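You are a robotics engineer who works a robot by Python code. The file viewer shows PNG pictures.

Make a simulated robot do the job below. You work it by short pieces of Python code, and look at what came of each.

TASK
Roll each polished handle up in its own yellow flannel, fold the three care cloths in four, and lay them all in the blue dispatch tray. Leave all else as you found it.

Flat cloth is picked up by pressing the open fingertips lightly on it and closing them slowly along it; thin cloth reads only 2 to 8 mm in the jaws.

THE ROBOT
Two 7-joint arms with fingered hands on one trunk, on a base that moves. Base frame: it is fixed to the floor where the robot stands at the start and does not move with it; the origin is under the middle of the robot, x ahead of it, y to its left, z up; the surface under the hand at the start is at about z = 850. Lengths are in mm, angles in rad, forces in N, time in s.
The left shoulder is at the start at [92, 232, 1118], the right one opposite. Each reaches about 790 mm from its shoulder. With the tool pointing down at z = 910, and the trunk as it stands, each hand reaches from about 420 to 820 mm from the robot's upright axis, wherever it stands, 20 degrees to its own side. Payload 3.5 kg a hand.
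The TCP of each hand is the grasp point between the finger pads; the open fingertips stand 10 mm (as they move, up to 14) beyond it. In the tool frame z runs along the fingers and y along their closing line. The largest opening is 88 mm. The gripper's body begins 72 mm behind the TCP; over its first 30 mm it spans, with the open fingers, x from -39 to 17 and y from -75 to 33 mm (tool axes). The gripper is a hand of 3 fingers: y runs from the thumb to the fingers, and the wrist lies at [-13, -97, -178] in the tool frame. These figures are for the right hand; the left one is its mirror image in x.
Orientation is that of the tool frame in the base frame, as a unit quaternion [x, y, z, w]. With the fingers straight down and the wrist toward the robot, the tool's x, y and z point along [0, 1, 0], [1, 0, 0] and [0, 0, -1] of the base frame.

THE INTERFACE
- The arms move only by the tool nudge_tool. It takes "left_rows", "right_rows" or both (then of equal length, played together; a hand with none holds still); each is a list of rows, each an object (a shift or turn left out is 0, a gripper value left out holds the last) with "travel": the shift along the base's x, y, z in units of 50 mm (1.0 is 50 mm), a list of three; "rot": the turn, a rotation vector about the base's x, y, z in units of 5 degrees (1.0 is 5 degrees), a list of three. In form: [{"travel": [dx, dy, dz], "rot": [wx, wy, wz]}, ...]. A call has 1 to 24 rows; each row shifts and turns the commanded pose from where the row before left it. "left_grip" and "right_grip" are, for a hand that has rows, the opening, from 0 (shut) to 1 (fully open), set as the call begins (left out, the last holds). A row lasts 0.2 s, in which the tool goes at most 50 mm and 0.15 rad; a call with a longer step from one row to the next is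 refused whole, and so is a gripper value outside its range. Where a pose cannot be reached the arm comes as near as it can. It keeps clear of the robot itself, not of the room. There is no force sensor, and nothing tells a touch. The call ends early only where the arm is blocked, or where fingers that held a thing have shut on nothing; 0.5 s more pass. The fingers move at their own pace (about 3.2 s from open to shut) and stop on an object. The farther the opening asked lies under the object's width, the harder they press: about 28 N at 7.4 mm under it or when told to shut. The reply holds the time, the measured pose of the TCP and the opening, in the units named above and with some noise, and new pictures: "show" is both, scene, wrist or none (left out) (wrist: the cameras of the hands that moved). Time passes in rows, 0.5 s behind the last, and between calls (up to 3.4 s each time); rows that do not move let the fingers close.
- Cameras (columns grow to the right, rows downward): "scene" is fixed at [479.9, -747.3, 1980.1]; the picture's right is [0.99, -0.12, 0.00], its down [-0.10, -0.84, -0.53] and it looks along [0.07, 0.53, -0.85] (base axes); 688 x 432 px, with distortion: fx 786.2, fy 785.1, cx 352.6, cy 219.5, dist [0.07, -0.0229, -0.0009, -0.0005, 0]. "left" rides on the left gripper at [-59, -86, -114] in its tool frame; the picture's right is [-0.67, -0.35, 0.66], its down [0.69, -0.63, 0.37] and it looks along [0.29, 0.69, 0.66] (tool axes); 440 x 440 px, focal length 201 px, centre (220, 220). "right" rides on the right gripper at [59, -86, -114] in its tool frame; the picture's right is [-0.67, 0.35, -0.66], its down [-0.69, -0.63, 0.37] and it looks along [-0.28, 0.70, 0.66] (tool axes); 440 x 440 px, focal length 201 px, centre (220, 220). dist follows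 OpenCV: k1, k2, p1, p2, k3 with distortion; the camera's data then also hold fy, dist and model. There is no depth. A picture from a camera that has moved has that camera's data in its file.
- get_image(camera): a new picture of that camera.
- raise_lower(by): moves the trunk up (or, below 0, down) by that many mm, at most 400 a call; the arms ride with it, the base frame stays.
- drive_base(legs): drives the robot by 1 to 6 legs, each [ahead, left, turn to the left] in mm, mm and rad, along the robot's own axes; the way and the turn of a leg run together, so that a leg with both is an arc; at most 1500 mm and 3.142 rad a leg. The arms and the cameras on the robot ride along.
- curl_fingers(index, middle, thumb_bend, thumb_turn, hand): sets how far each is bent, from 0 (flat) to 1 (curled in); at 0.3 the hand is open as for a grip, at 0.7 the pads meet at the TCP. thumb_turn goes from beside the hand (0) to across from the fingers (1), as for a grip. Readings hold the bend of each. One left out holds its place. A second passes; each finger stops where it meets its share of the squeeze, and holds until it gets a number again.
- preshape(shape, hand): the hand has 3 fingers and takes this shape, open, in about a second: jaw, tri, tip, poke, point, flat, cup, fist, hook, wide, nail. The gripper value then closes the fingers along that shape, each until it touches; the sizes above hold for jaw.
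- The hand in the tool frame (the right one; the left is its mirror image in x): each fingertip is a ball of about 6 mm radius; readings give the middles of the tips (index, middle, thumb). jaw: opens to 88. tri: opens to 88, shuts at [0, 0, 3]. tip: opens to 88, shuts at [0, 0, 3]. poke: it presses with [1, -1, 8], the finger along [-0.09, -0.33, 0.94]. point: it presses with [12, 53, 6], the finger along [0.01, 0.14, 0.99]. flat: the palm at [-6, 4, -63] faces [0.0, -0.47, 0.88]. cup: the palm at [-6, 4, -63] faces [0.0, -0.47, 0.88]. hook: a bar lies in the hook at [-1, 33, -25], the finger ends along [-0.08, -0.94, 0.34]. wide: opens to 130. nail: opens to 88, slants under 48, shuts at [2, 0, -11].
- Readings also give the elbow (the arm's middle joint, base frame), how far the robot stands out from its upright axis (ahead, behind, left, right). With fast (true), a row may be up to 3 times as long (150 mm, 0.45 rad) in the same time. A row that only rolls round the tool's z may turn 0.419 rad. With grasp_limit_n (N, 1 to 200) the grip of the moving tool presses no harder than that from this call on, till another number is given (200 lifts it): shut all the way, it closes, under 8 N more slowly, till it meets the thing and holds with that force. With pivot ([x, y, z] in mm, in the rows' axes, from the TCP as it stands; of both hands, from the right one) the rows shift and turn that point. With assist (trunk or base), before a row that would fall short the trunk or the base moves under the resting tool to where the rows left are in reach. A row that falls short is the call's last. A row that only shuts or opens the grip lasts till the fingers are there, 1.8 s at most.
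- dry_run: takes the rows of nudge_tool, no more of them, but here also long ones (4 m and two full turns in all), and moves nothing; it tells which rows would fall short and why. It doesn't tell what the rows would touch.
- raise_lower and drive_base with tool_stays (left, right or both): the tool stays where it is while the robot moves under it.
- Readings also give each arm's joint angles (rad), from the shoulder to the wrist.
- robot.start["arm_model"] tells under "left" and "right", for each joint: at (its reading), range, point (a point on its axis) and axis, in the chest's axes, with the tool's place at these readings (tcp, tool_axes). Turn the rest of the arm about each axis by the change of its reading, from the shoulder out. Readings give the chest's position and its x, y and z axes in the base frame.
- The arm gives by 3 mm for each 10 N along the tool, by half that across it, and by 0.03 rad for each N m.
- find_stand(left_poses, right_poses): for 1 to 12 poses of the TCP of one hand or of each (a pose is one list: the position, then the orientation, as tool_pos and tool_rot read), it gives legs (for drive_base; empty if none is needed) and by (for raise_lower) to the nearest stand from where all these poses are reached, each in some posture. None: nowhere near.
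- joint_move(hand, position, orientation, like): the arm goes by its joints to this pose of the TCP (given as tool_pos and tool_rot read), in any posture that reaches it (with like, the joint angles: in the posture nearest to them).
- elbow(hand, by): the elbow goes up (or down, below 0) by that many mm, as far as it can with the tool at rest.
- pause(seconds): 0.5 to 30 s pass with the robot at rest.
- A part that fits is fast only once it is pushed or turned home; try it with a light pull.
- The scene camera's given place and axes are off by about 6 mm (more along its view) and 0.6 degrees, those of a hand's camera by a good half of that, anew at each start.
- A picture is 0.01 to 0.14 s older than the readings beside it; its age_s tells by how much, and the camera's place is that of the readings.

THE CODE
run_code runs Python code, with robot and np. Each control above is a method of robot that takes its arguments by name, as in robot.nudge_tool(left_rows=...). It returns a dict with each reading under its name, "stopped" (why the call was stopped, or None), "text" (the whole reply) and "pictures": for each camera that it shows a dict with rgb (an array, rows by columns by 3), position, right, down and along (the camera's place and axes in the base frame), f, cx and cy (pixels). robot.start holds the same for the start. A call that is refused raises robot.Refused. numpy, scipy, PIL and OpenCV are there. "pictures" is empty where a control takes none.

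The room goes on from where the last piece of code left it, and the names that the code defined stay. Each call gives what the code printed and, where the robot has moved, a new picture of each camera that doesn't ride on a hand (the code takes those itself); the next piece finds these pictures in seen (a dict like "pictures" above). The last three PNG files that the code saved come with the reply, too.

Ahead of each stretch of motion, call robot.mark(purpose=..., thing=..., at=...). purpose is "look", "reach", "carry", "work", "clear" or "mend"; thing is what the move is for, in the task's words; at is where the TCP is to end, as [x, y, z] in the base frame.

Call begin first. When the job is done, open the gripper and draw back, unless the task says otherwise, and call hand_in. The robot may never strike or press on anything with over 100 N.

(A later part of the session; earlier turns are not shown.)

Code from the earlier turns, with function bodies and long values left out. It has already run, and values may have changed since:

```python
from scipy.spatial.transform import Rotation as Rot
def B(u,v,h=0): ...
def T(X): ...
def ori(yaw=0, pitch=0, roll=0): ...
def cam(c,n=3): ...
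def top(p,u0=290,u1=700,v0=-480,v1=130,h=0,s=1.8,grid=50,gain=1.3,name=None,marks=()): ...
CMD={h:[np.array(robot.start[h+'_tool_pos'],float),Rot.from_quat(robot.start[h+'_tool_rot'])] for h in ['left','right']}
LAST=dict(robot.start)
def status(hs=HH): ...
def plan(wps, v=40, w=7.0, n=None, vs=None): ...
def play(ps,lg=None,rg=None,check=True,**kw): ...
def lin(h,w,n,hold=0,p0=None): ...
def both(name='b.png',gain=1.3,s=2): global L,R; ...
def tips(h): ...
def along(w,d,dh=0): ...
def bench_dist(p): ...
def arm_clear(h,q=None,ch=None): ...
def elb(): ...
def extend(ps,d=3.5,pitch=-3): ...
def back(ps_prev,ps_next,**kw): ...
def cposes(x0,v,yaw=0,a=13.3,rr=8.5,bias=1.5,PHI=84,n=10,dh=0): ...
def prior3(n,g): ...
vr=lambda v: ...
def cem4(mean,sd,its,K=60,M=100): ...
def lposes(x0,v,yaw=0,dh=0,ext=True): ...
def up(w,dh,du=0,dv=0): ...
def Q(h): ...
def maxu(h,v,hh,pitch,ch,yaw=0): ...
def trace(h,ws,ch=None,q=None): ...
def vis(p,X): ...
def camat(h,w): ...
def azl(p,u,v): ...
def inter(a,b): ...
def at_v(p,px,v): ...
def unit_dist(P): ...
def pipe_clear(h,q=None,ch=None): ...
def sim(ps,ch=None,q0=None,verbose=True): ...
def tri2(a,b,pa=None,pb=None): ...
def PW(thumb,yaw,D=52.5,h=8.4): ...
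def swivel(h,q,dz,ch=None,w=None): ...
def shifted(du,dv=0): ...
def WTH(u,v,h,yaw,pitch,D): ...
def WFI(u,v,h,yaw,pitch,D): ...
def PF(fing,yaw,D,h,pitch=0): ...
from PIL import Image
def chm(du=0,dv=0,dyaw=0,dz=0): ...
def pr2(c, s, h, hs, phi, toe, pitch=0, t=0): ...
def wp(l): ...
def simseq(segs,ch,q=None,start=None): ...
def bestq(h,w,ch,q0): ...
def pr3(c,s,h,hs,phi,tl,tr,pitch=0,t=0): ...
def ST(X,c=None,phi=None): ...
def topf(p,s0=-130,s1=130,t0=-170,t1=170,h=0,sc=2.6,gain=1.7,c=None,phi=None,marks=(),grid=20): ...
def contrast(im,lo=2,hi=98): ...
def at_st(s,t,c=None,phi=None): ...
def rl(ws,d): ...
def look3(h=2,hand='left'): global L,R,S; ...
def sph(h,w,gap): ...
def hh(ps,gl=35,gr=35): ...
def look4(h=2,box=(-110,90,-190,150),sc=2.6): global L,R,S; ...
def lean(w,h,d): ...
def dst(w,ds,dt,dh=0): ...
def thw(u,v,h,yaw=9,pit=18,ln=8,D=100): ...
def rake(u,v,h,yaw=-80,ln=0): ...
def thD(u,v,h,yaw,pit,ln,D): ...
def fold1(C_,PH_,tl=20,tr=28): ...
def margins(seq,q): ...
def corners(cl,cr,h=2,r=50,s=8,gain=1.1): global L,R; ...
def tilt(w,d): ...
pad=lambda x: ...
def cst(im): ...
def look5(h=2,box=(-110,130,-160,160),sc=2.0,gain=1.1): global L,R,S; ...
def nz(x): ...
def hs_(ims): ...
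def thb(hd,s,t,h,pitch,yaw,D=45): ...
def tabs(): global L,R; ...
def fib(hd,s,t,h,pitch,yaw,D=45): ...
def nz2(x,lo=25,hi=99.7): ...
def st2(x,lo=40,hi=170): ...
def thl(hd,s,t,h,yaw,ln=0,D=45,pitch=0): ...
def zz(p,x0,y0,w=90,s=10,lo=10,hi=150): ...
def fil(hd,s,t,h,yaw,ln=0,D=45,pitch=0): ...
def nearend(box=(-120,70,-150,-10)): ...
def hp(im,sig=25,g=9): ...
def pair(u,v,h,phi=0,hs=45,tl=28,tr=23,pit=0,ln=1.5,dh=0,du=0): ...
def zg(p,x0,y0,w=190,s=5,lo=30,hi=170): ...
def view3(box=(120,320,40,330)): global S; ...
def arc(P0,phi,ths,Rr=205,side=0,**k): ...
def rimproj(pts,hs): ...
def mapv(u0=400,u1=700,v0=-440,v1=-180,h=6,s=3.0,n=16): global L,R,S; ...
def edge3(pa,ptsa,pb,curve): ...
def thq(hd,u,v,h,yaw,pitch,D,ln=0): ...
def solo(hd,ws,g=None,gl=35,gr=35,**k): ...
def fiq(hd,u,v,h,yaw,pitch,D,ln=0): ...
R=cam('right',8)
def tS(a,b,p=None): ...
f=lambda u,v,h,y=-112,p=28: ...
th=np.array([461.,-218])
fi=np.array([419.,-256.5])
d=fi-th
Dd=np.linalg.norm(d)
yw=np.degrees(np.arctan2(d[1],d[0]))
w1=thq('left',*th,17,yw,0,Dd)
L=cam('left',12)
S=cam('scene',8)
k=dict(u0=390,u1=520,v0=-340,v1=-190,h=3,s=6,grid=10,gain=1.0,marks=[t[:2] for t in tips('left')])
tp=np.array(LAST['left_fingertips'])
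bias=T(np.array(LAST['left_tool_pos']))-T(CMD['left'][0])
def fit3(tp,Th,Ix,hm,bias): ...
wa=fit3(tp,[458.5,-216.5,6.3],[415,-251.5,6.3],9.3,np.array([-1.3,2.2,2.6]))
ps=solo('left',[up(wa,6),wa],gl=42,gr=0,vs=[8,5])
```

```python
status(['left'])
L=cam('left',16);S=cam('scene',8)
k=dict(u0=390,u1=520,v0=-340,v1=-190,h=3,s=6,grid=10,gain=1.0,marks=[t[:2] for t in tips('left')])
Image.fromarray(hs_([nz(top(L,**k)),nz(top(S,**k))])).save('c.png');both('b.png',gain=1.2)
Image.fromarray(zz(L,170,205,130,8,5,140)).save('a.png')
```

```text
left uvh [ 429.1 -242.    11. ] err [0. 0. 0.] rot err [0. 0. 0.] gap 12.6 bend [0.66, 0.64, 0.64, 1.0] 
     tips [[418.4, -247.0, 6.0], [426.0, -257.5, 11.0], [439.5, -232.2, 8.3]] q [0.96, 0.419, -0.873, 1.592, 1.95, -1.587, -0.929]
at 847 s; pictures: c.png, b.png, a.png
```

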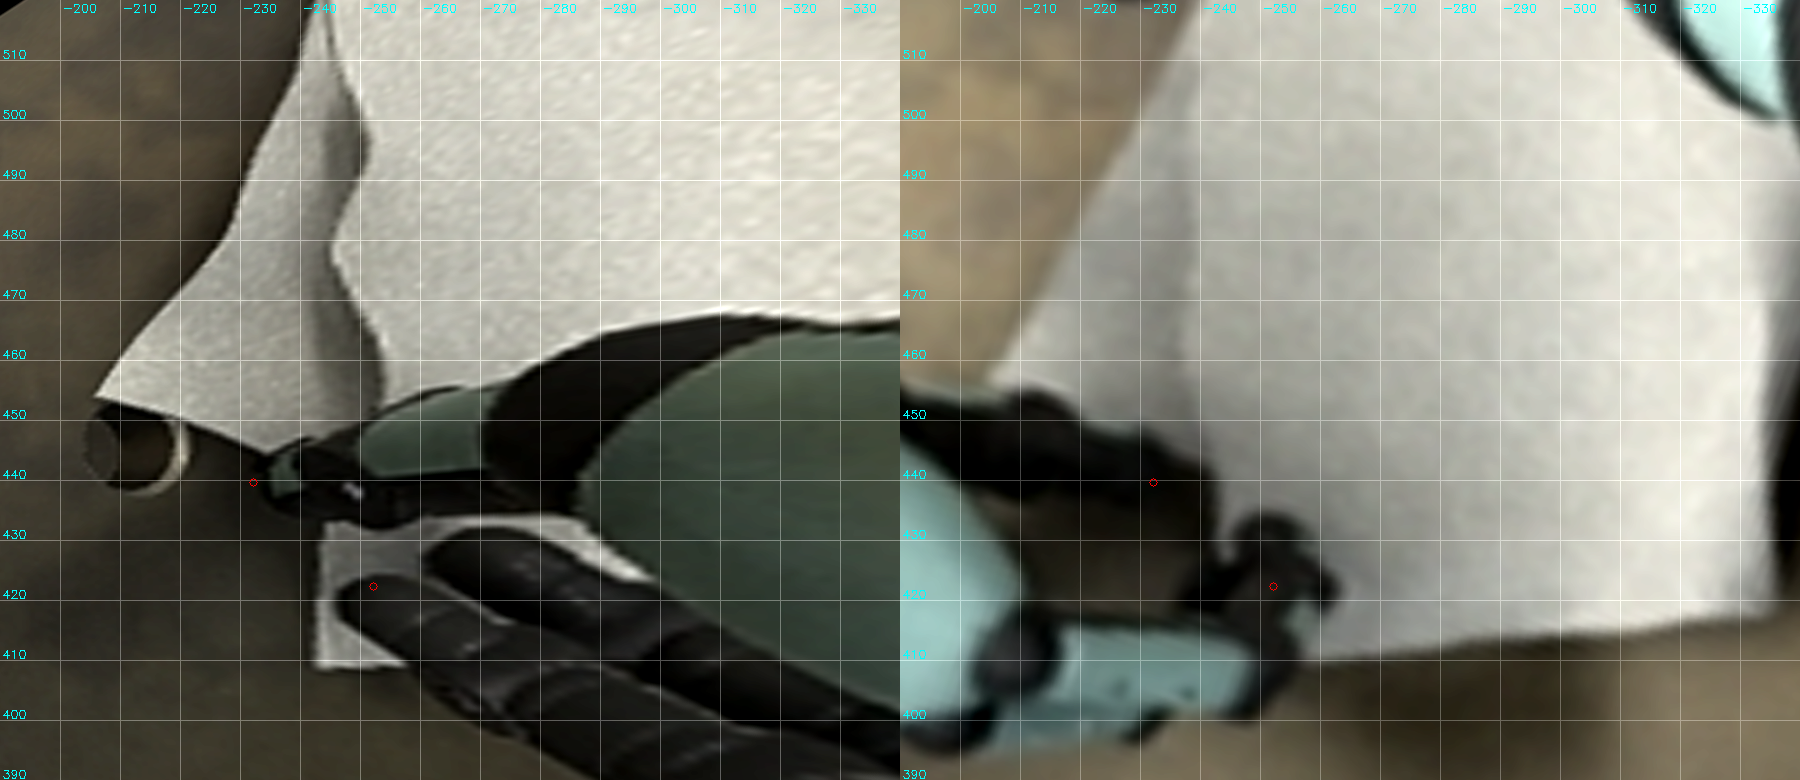

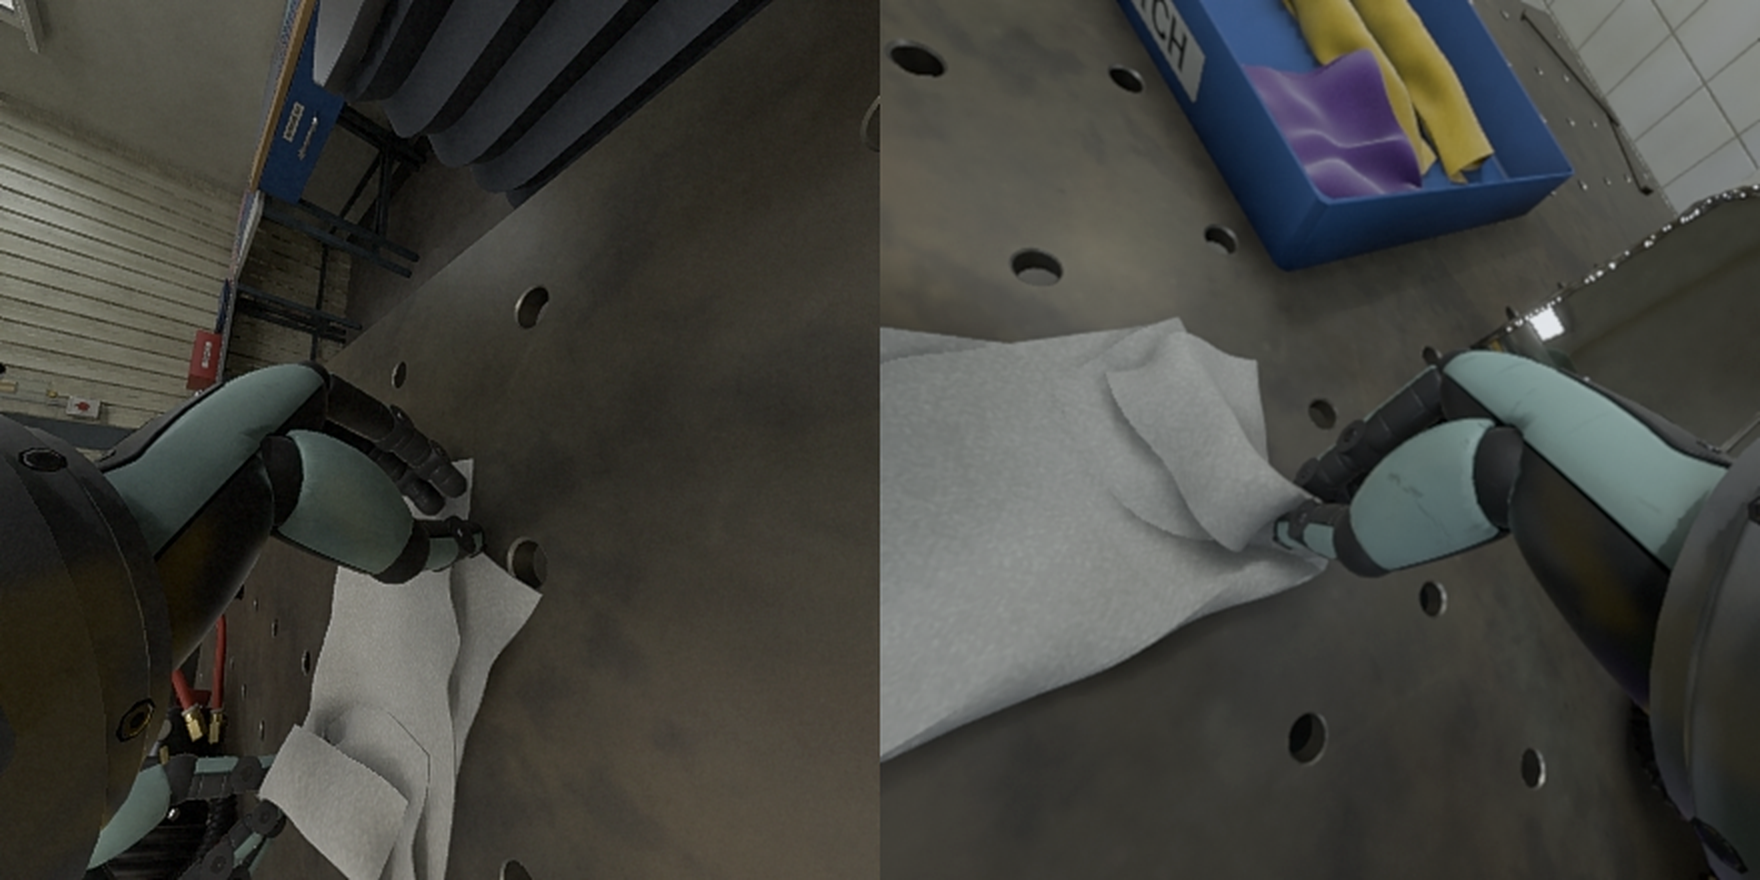

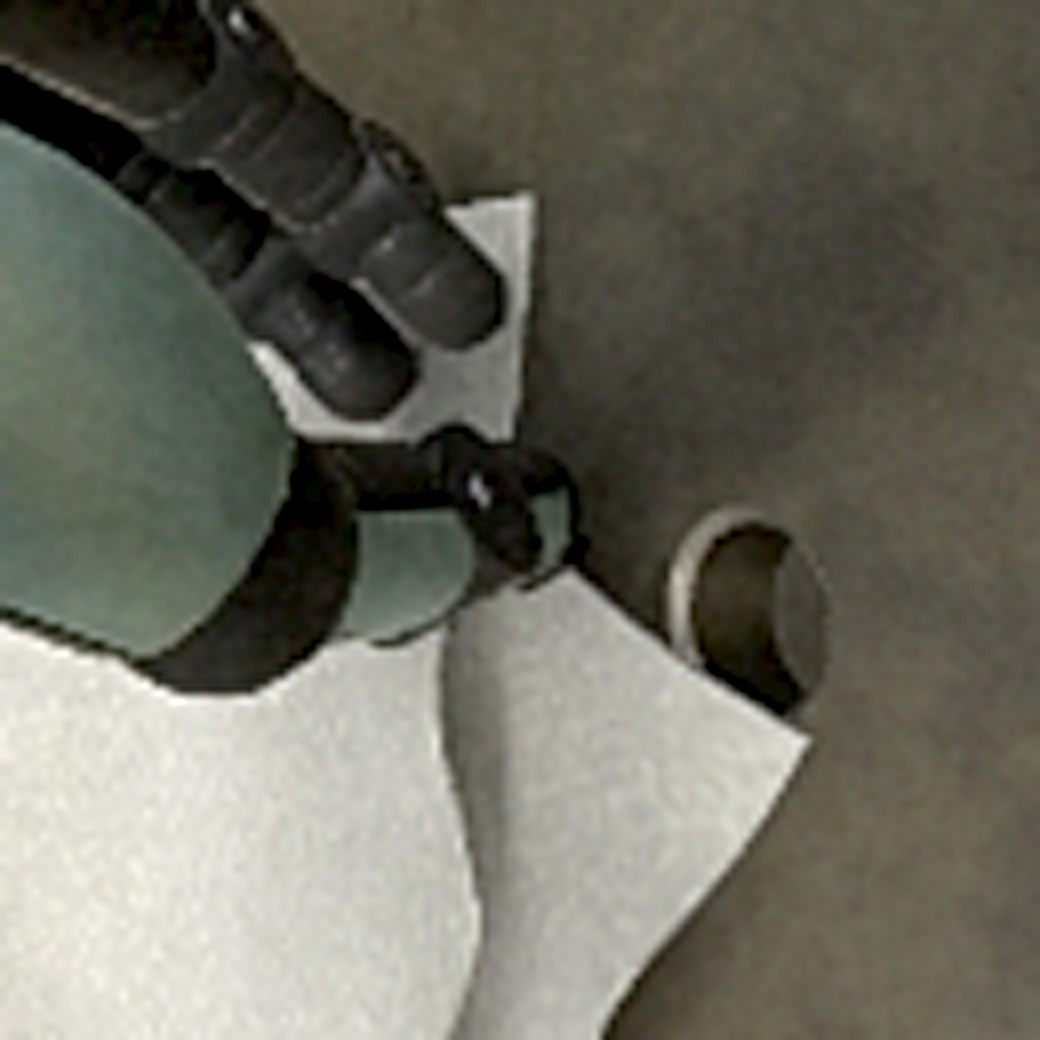

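```python
tp=np.array([[-4.7,28.5,2.7],[10,28.7,3.8],[-0.1,-28.7,3.8]])
bs=np.array([-1.3,2.2,2.6])
wa=fit3(tp,[464,-221.5,4.2],[415,-251.5,5.8],8.8,bs)
tq=np.array([[-5,12.5,3.8],[8.8,13.5,2.7],[-0.6,-14.5,2.6]])
wb=fit3(tq,[438,-237,4.2],[416,-250.5,5.5],9.5,bs)
robot.mark(purpose='mend',thing='white care cloth',at=wb[0].round().tolist())
w=tuple(CMD['left'])
play({'left':lin('left',up(w,7,2,-2),2)},check=False)
ps=lin('left',up(wa,11),6,1);play({'left':ps},lg=46)
play({'left':lin('left',wa,2,1)})
status(['left'])
try: play({'left':lin('left',wb,6,0)},lg=14)
except RuntimeError as e: print(e)
status(['left'])
L=cam('left',12);S=cam('scene',8)
k=dict(u0=390,u1=520,v0=-340,v1=-190,h=3,s=6,grid=10,gain=1.0,marks=[t[:2] for t in tips('left')])
Image.fromarray(hs_([nz(top(L,**k)),nz(top(S,**k))])).save('c.png');both('b.png',gain=1.2)
Image.fromarray(zz(L,170,205,130,8,5,140)).save('a.png')
```

```text
[ 440.3 -237.6    8.8 -143.8    1.8   16. ] [[415.0, -251.5, 5.8], [423.5, -263.2, 8.8], [463.9, -221.5, 4.2]]
[ 428.3 -245.4    8.6 -139.9    7.2   11.8] [[415.7, -250.7, 5.5], [423.9, -261.2, 9.5], [439.0, -236.4, 4.2]]
left uvh [ 441.8 -240.    10.3] err [ 0.2 -0.2  4.1] rot err [ 0.1 -0.1  0.1] gap 45.8 bend [0.49, 0.5, 0.49, 1.0] 
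     tips [[416.3, -254.4, 5.9], [424.2, -265.0, 10.6], [466.4, -223.5, 6.9]] q [1.016, 0.382, -0.871, 1.438, 2.1, -1.691, -1.073]
left uvh [ 429.8 -248.4    8.7] err [ 0.1 -0.7  2.7] rot err [-0.1 -0.2 -0.1] gap 7.4 bend [0.72, 0.71, 0.65, 1.0] 
     tips [[425.2, -247.2, 7.6], [432.1, -258.2, 9.0], [434.5, -244.3, 8.6]] q [1.012, 0.363, -0.878, 1.405, 2.159, -1.677, -1.011]
at 852 s; pictures: scene, c.png, b.png, a.png
```

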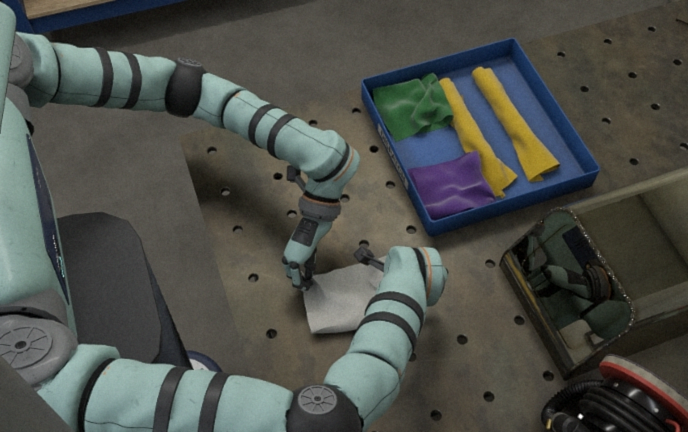

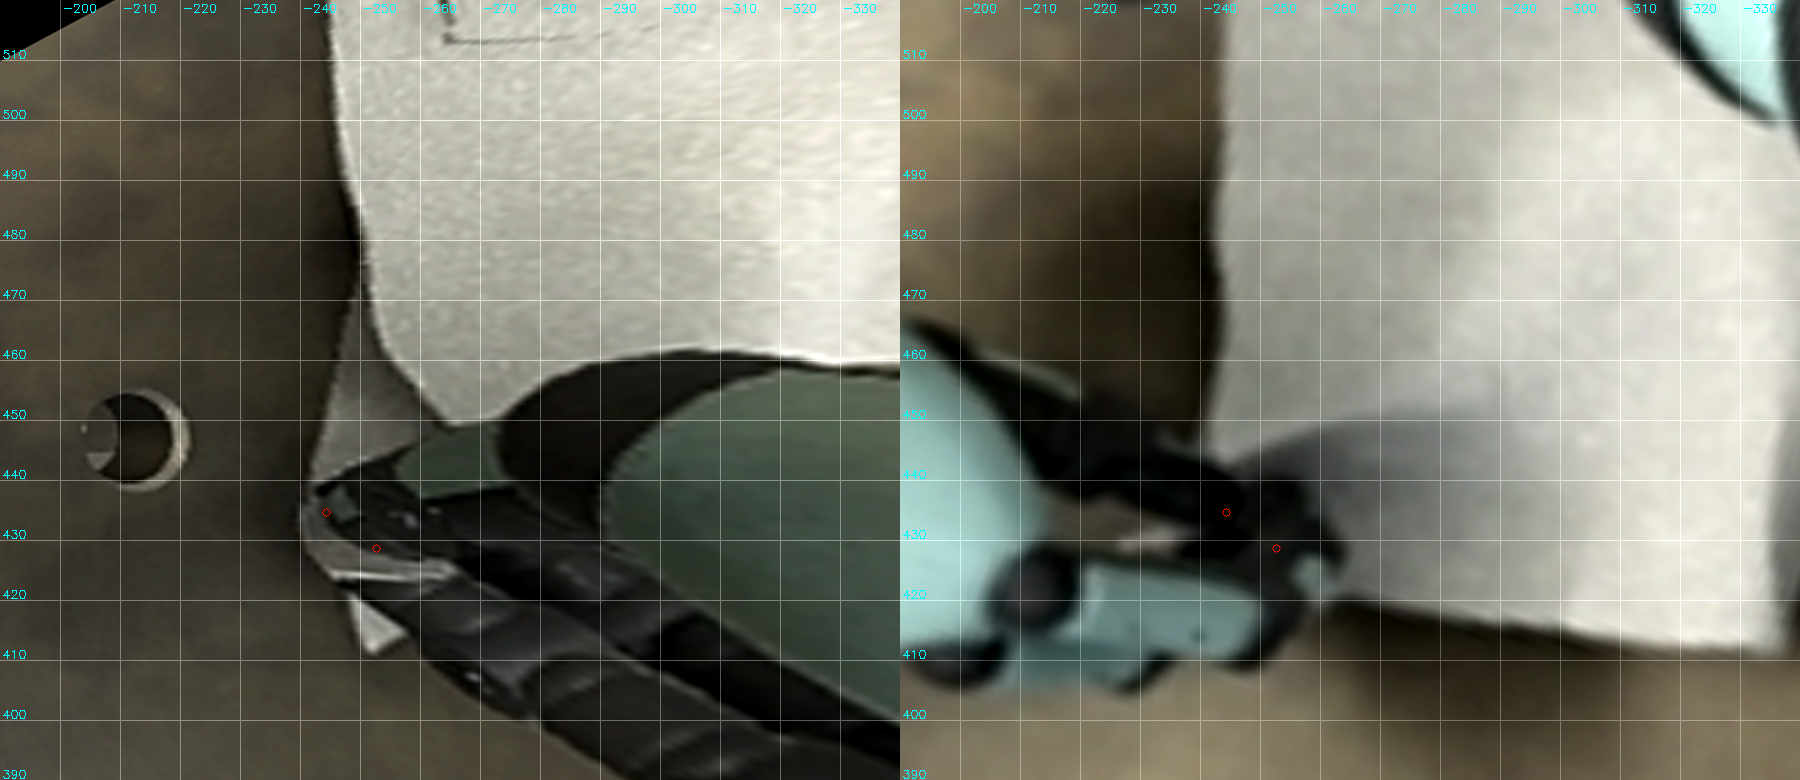

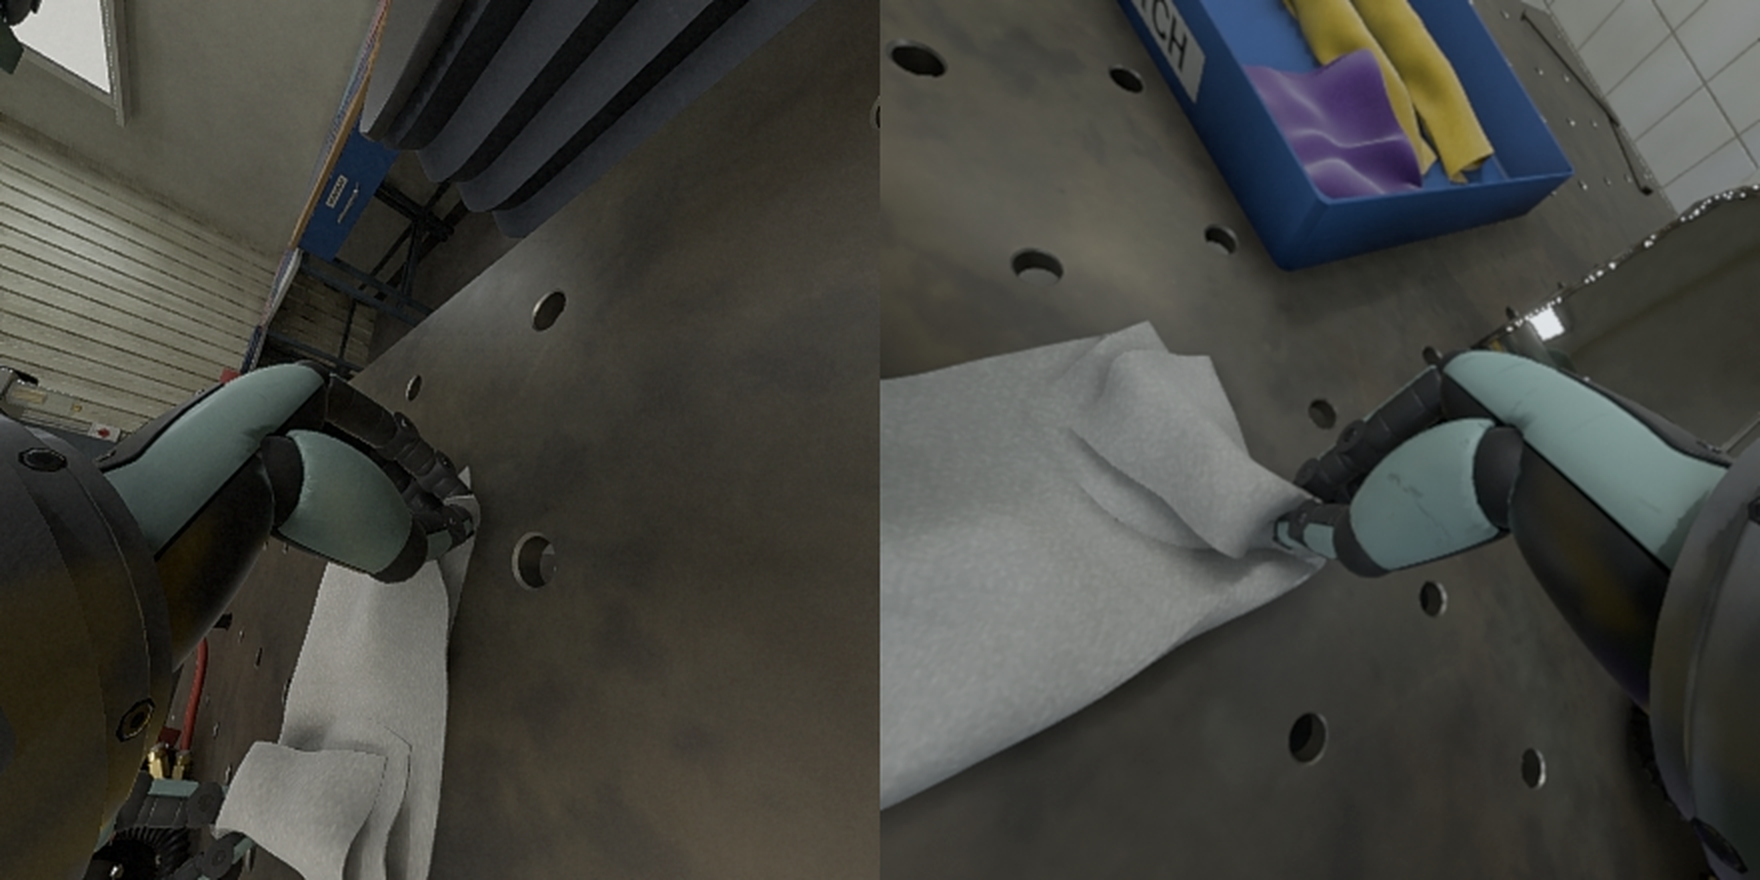

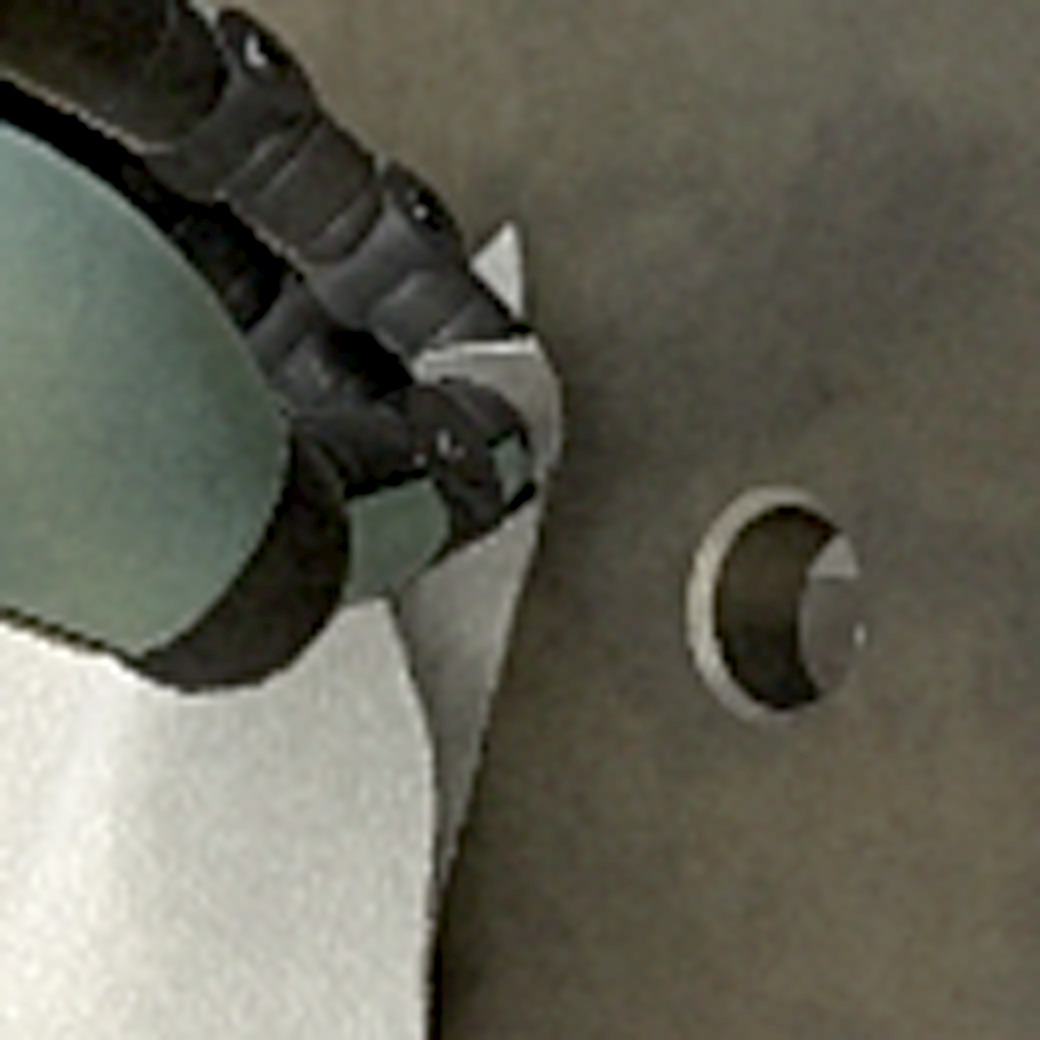

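```python
mapv(380,640,-420,-160,h=6,s=3.2)
Image.fromarray(hs_([zg(R,70,150,160,6,40,170),zg(L,90,330,110,8,10,170)])).save('a.png')
```

```text
at 852 s; pictures: c.png, b.png, a.png
```

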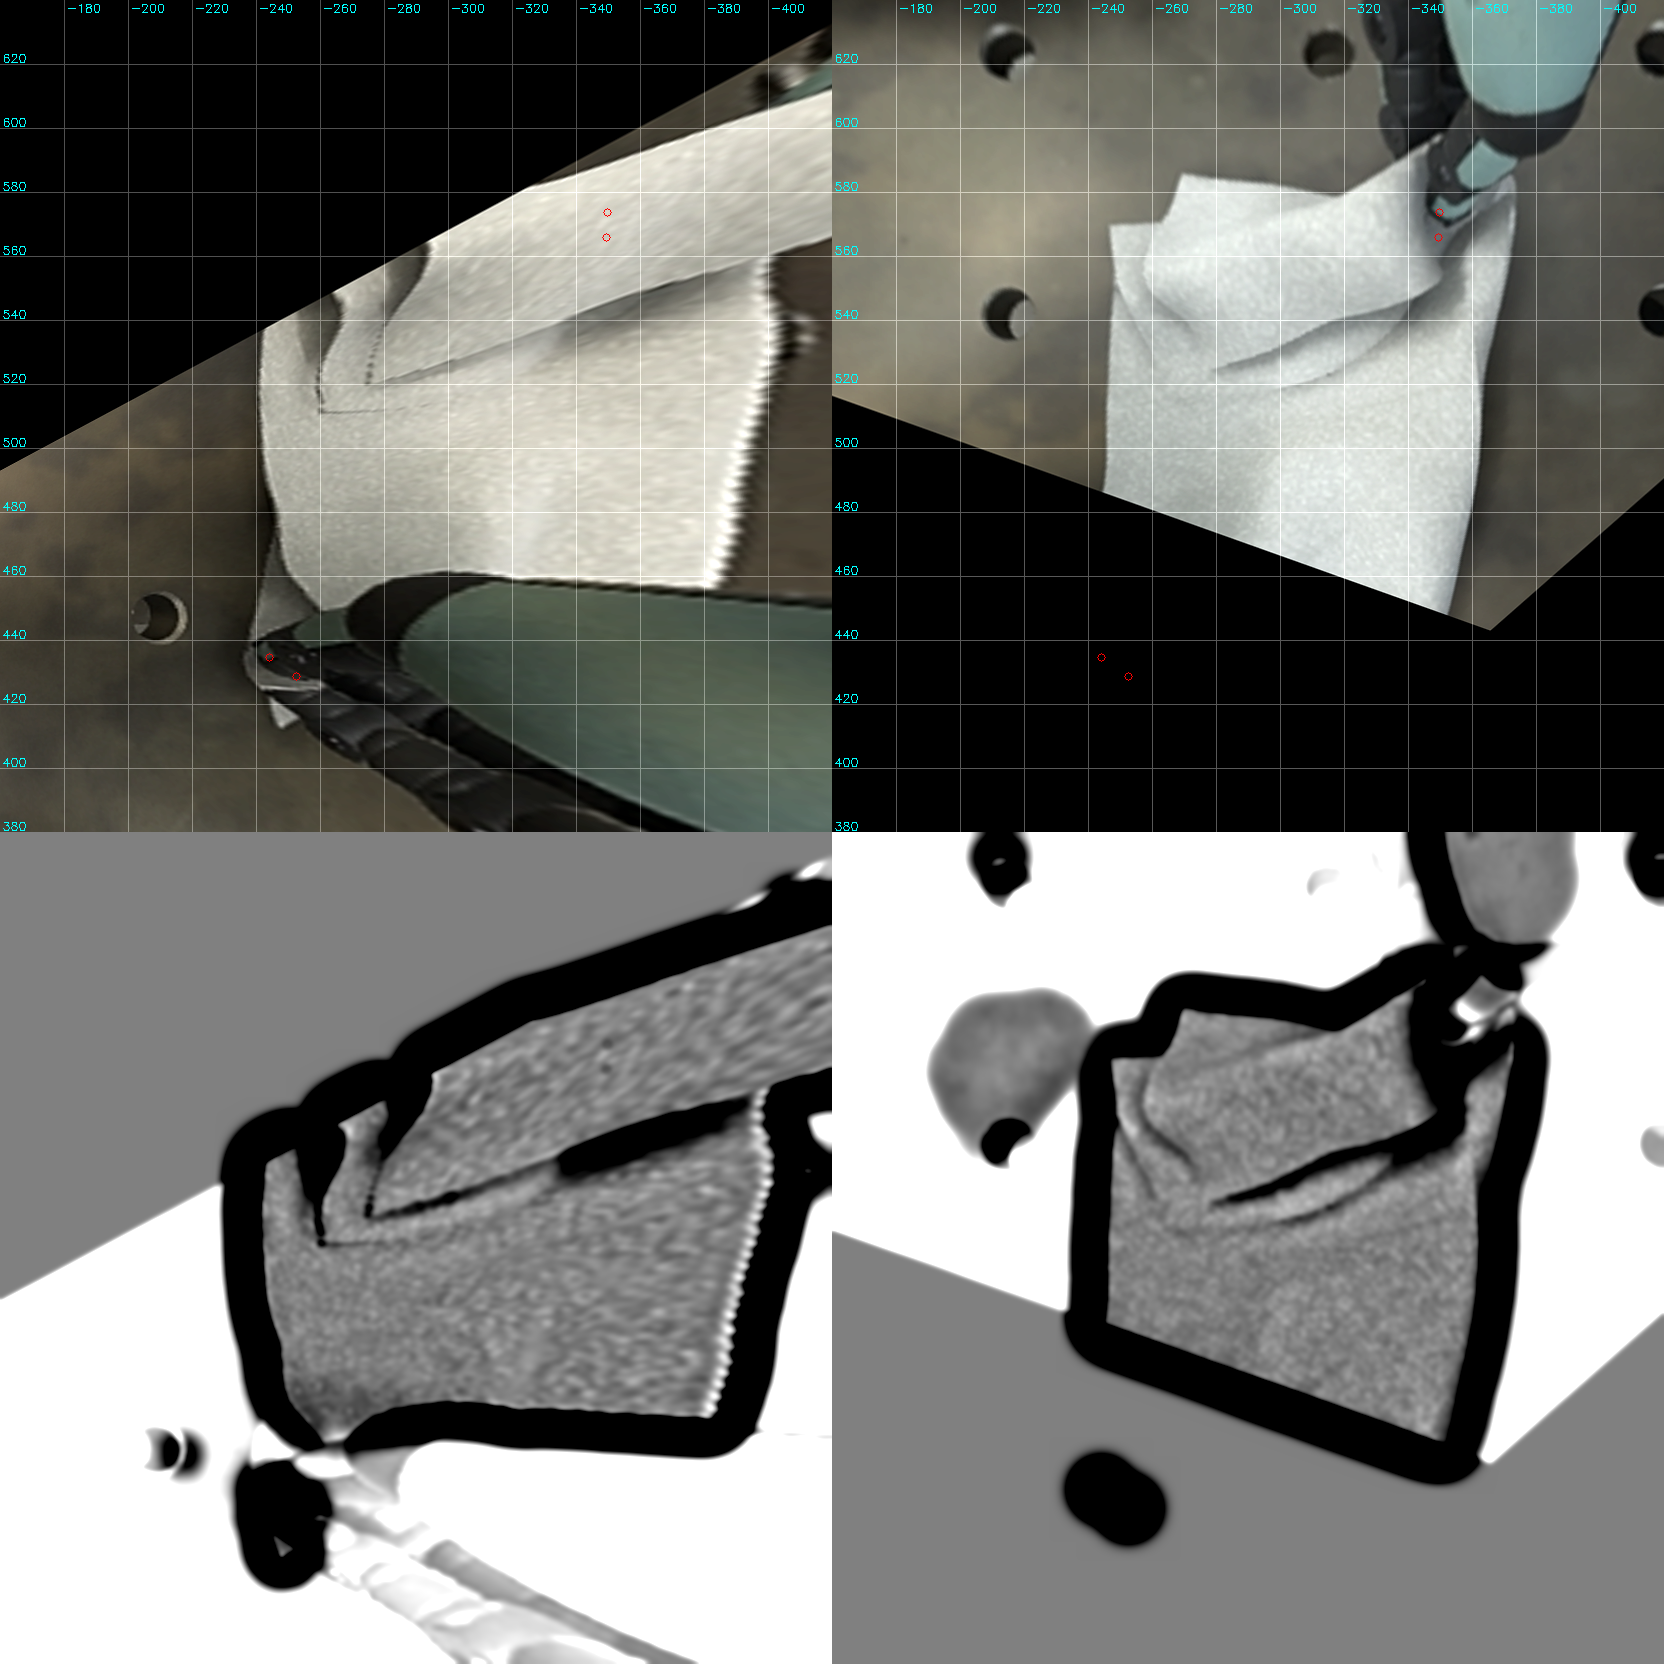

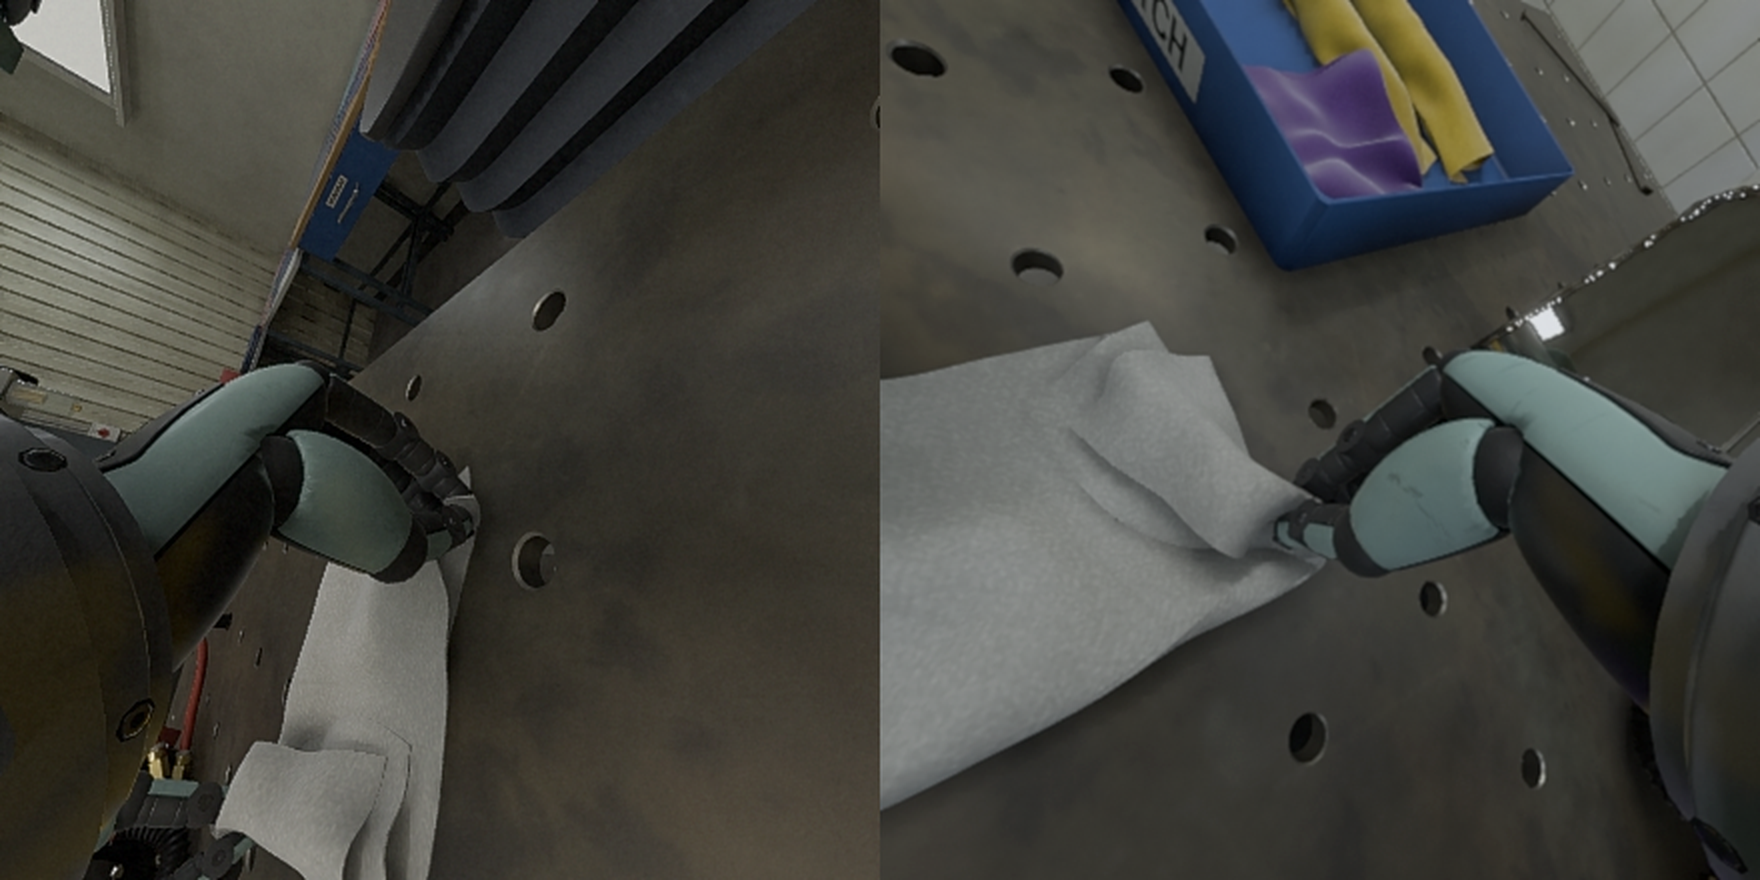

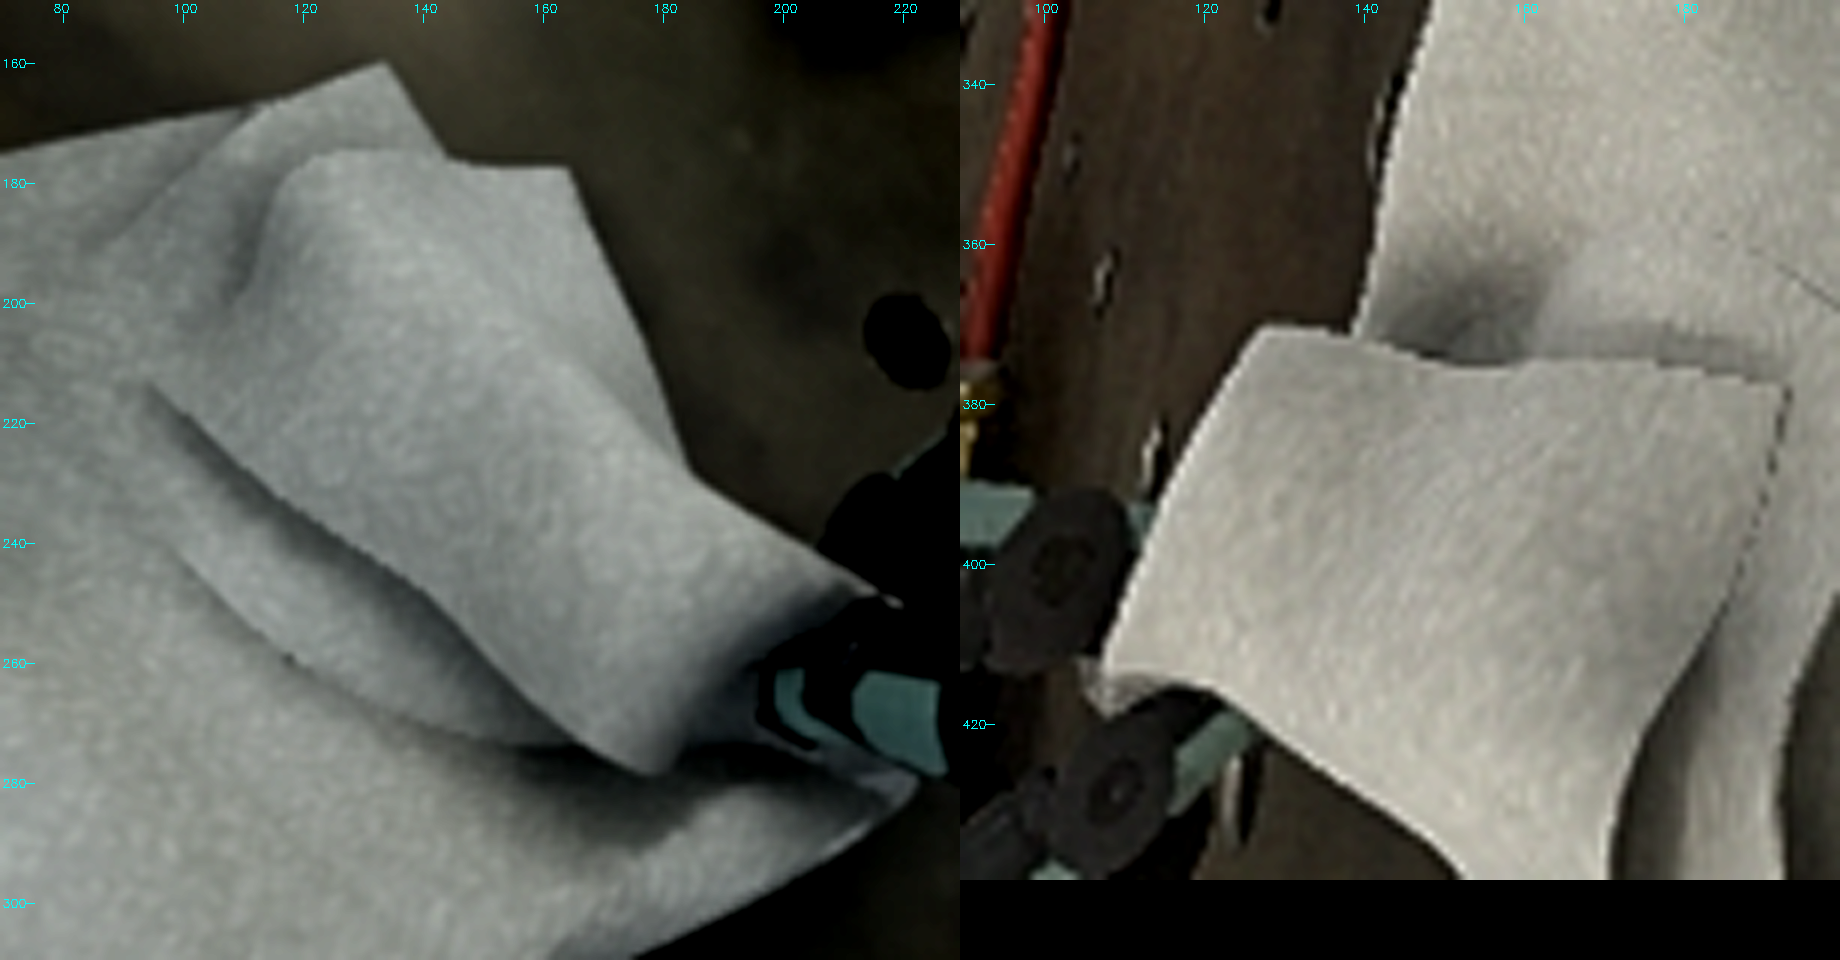

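```python
wr=tuple(CMD['right']);print(T(wr[0]))
w1=up(wr,16,-55,3);w2=up(wr,2,-103,6)
ps=solo('right',[w1,w2],gl=8,gr=0,v=12)
robot.mark(purpose='work',thing='white care cloth',at=w2[0].round().tolist())
ps=plan({'right':[up(wr,12,-25,1),w1]},v=11);play(ps)
status(['right'])
mapv(380,640,-420,-160,h=6,s=3.2,n=10)
```

```text
[ 575.  -348.    28.5]
hh (np.float64(78.1), 9, 7, 7)
right 10 err 0 margin 0.53 bench 223 pipe 171 dq 0.06 q [ 1.47  1.09 -1.63  1.98  1.39 -0.94  1.28] elbow [ 317. -629.  341.]
right uvh [ 518.1 -345.    46.9] err [-1.9  0.   2.4] rot err [ 0.3  0.  -0.1] gap 0.0 bend [0.7, 0.72, 0.69, 1.0] 
     tips [[516.4, -339.1, 44.9], [520.0, -354.5, 43.3], [510.4, -346.7, 45.8]] q [1.573, 1.051, -1.688, 1.815, 1.566, -0.874, 1.096]
at 854 s; pictures: scene, c.png, a.png, b.png
```

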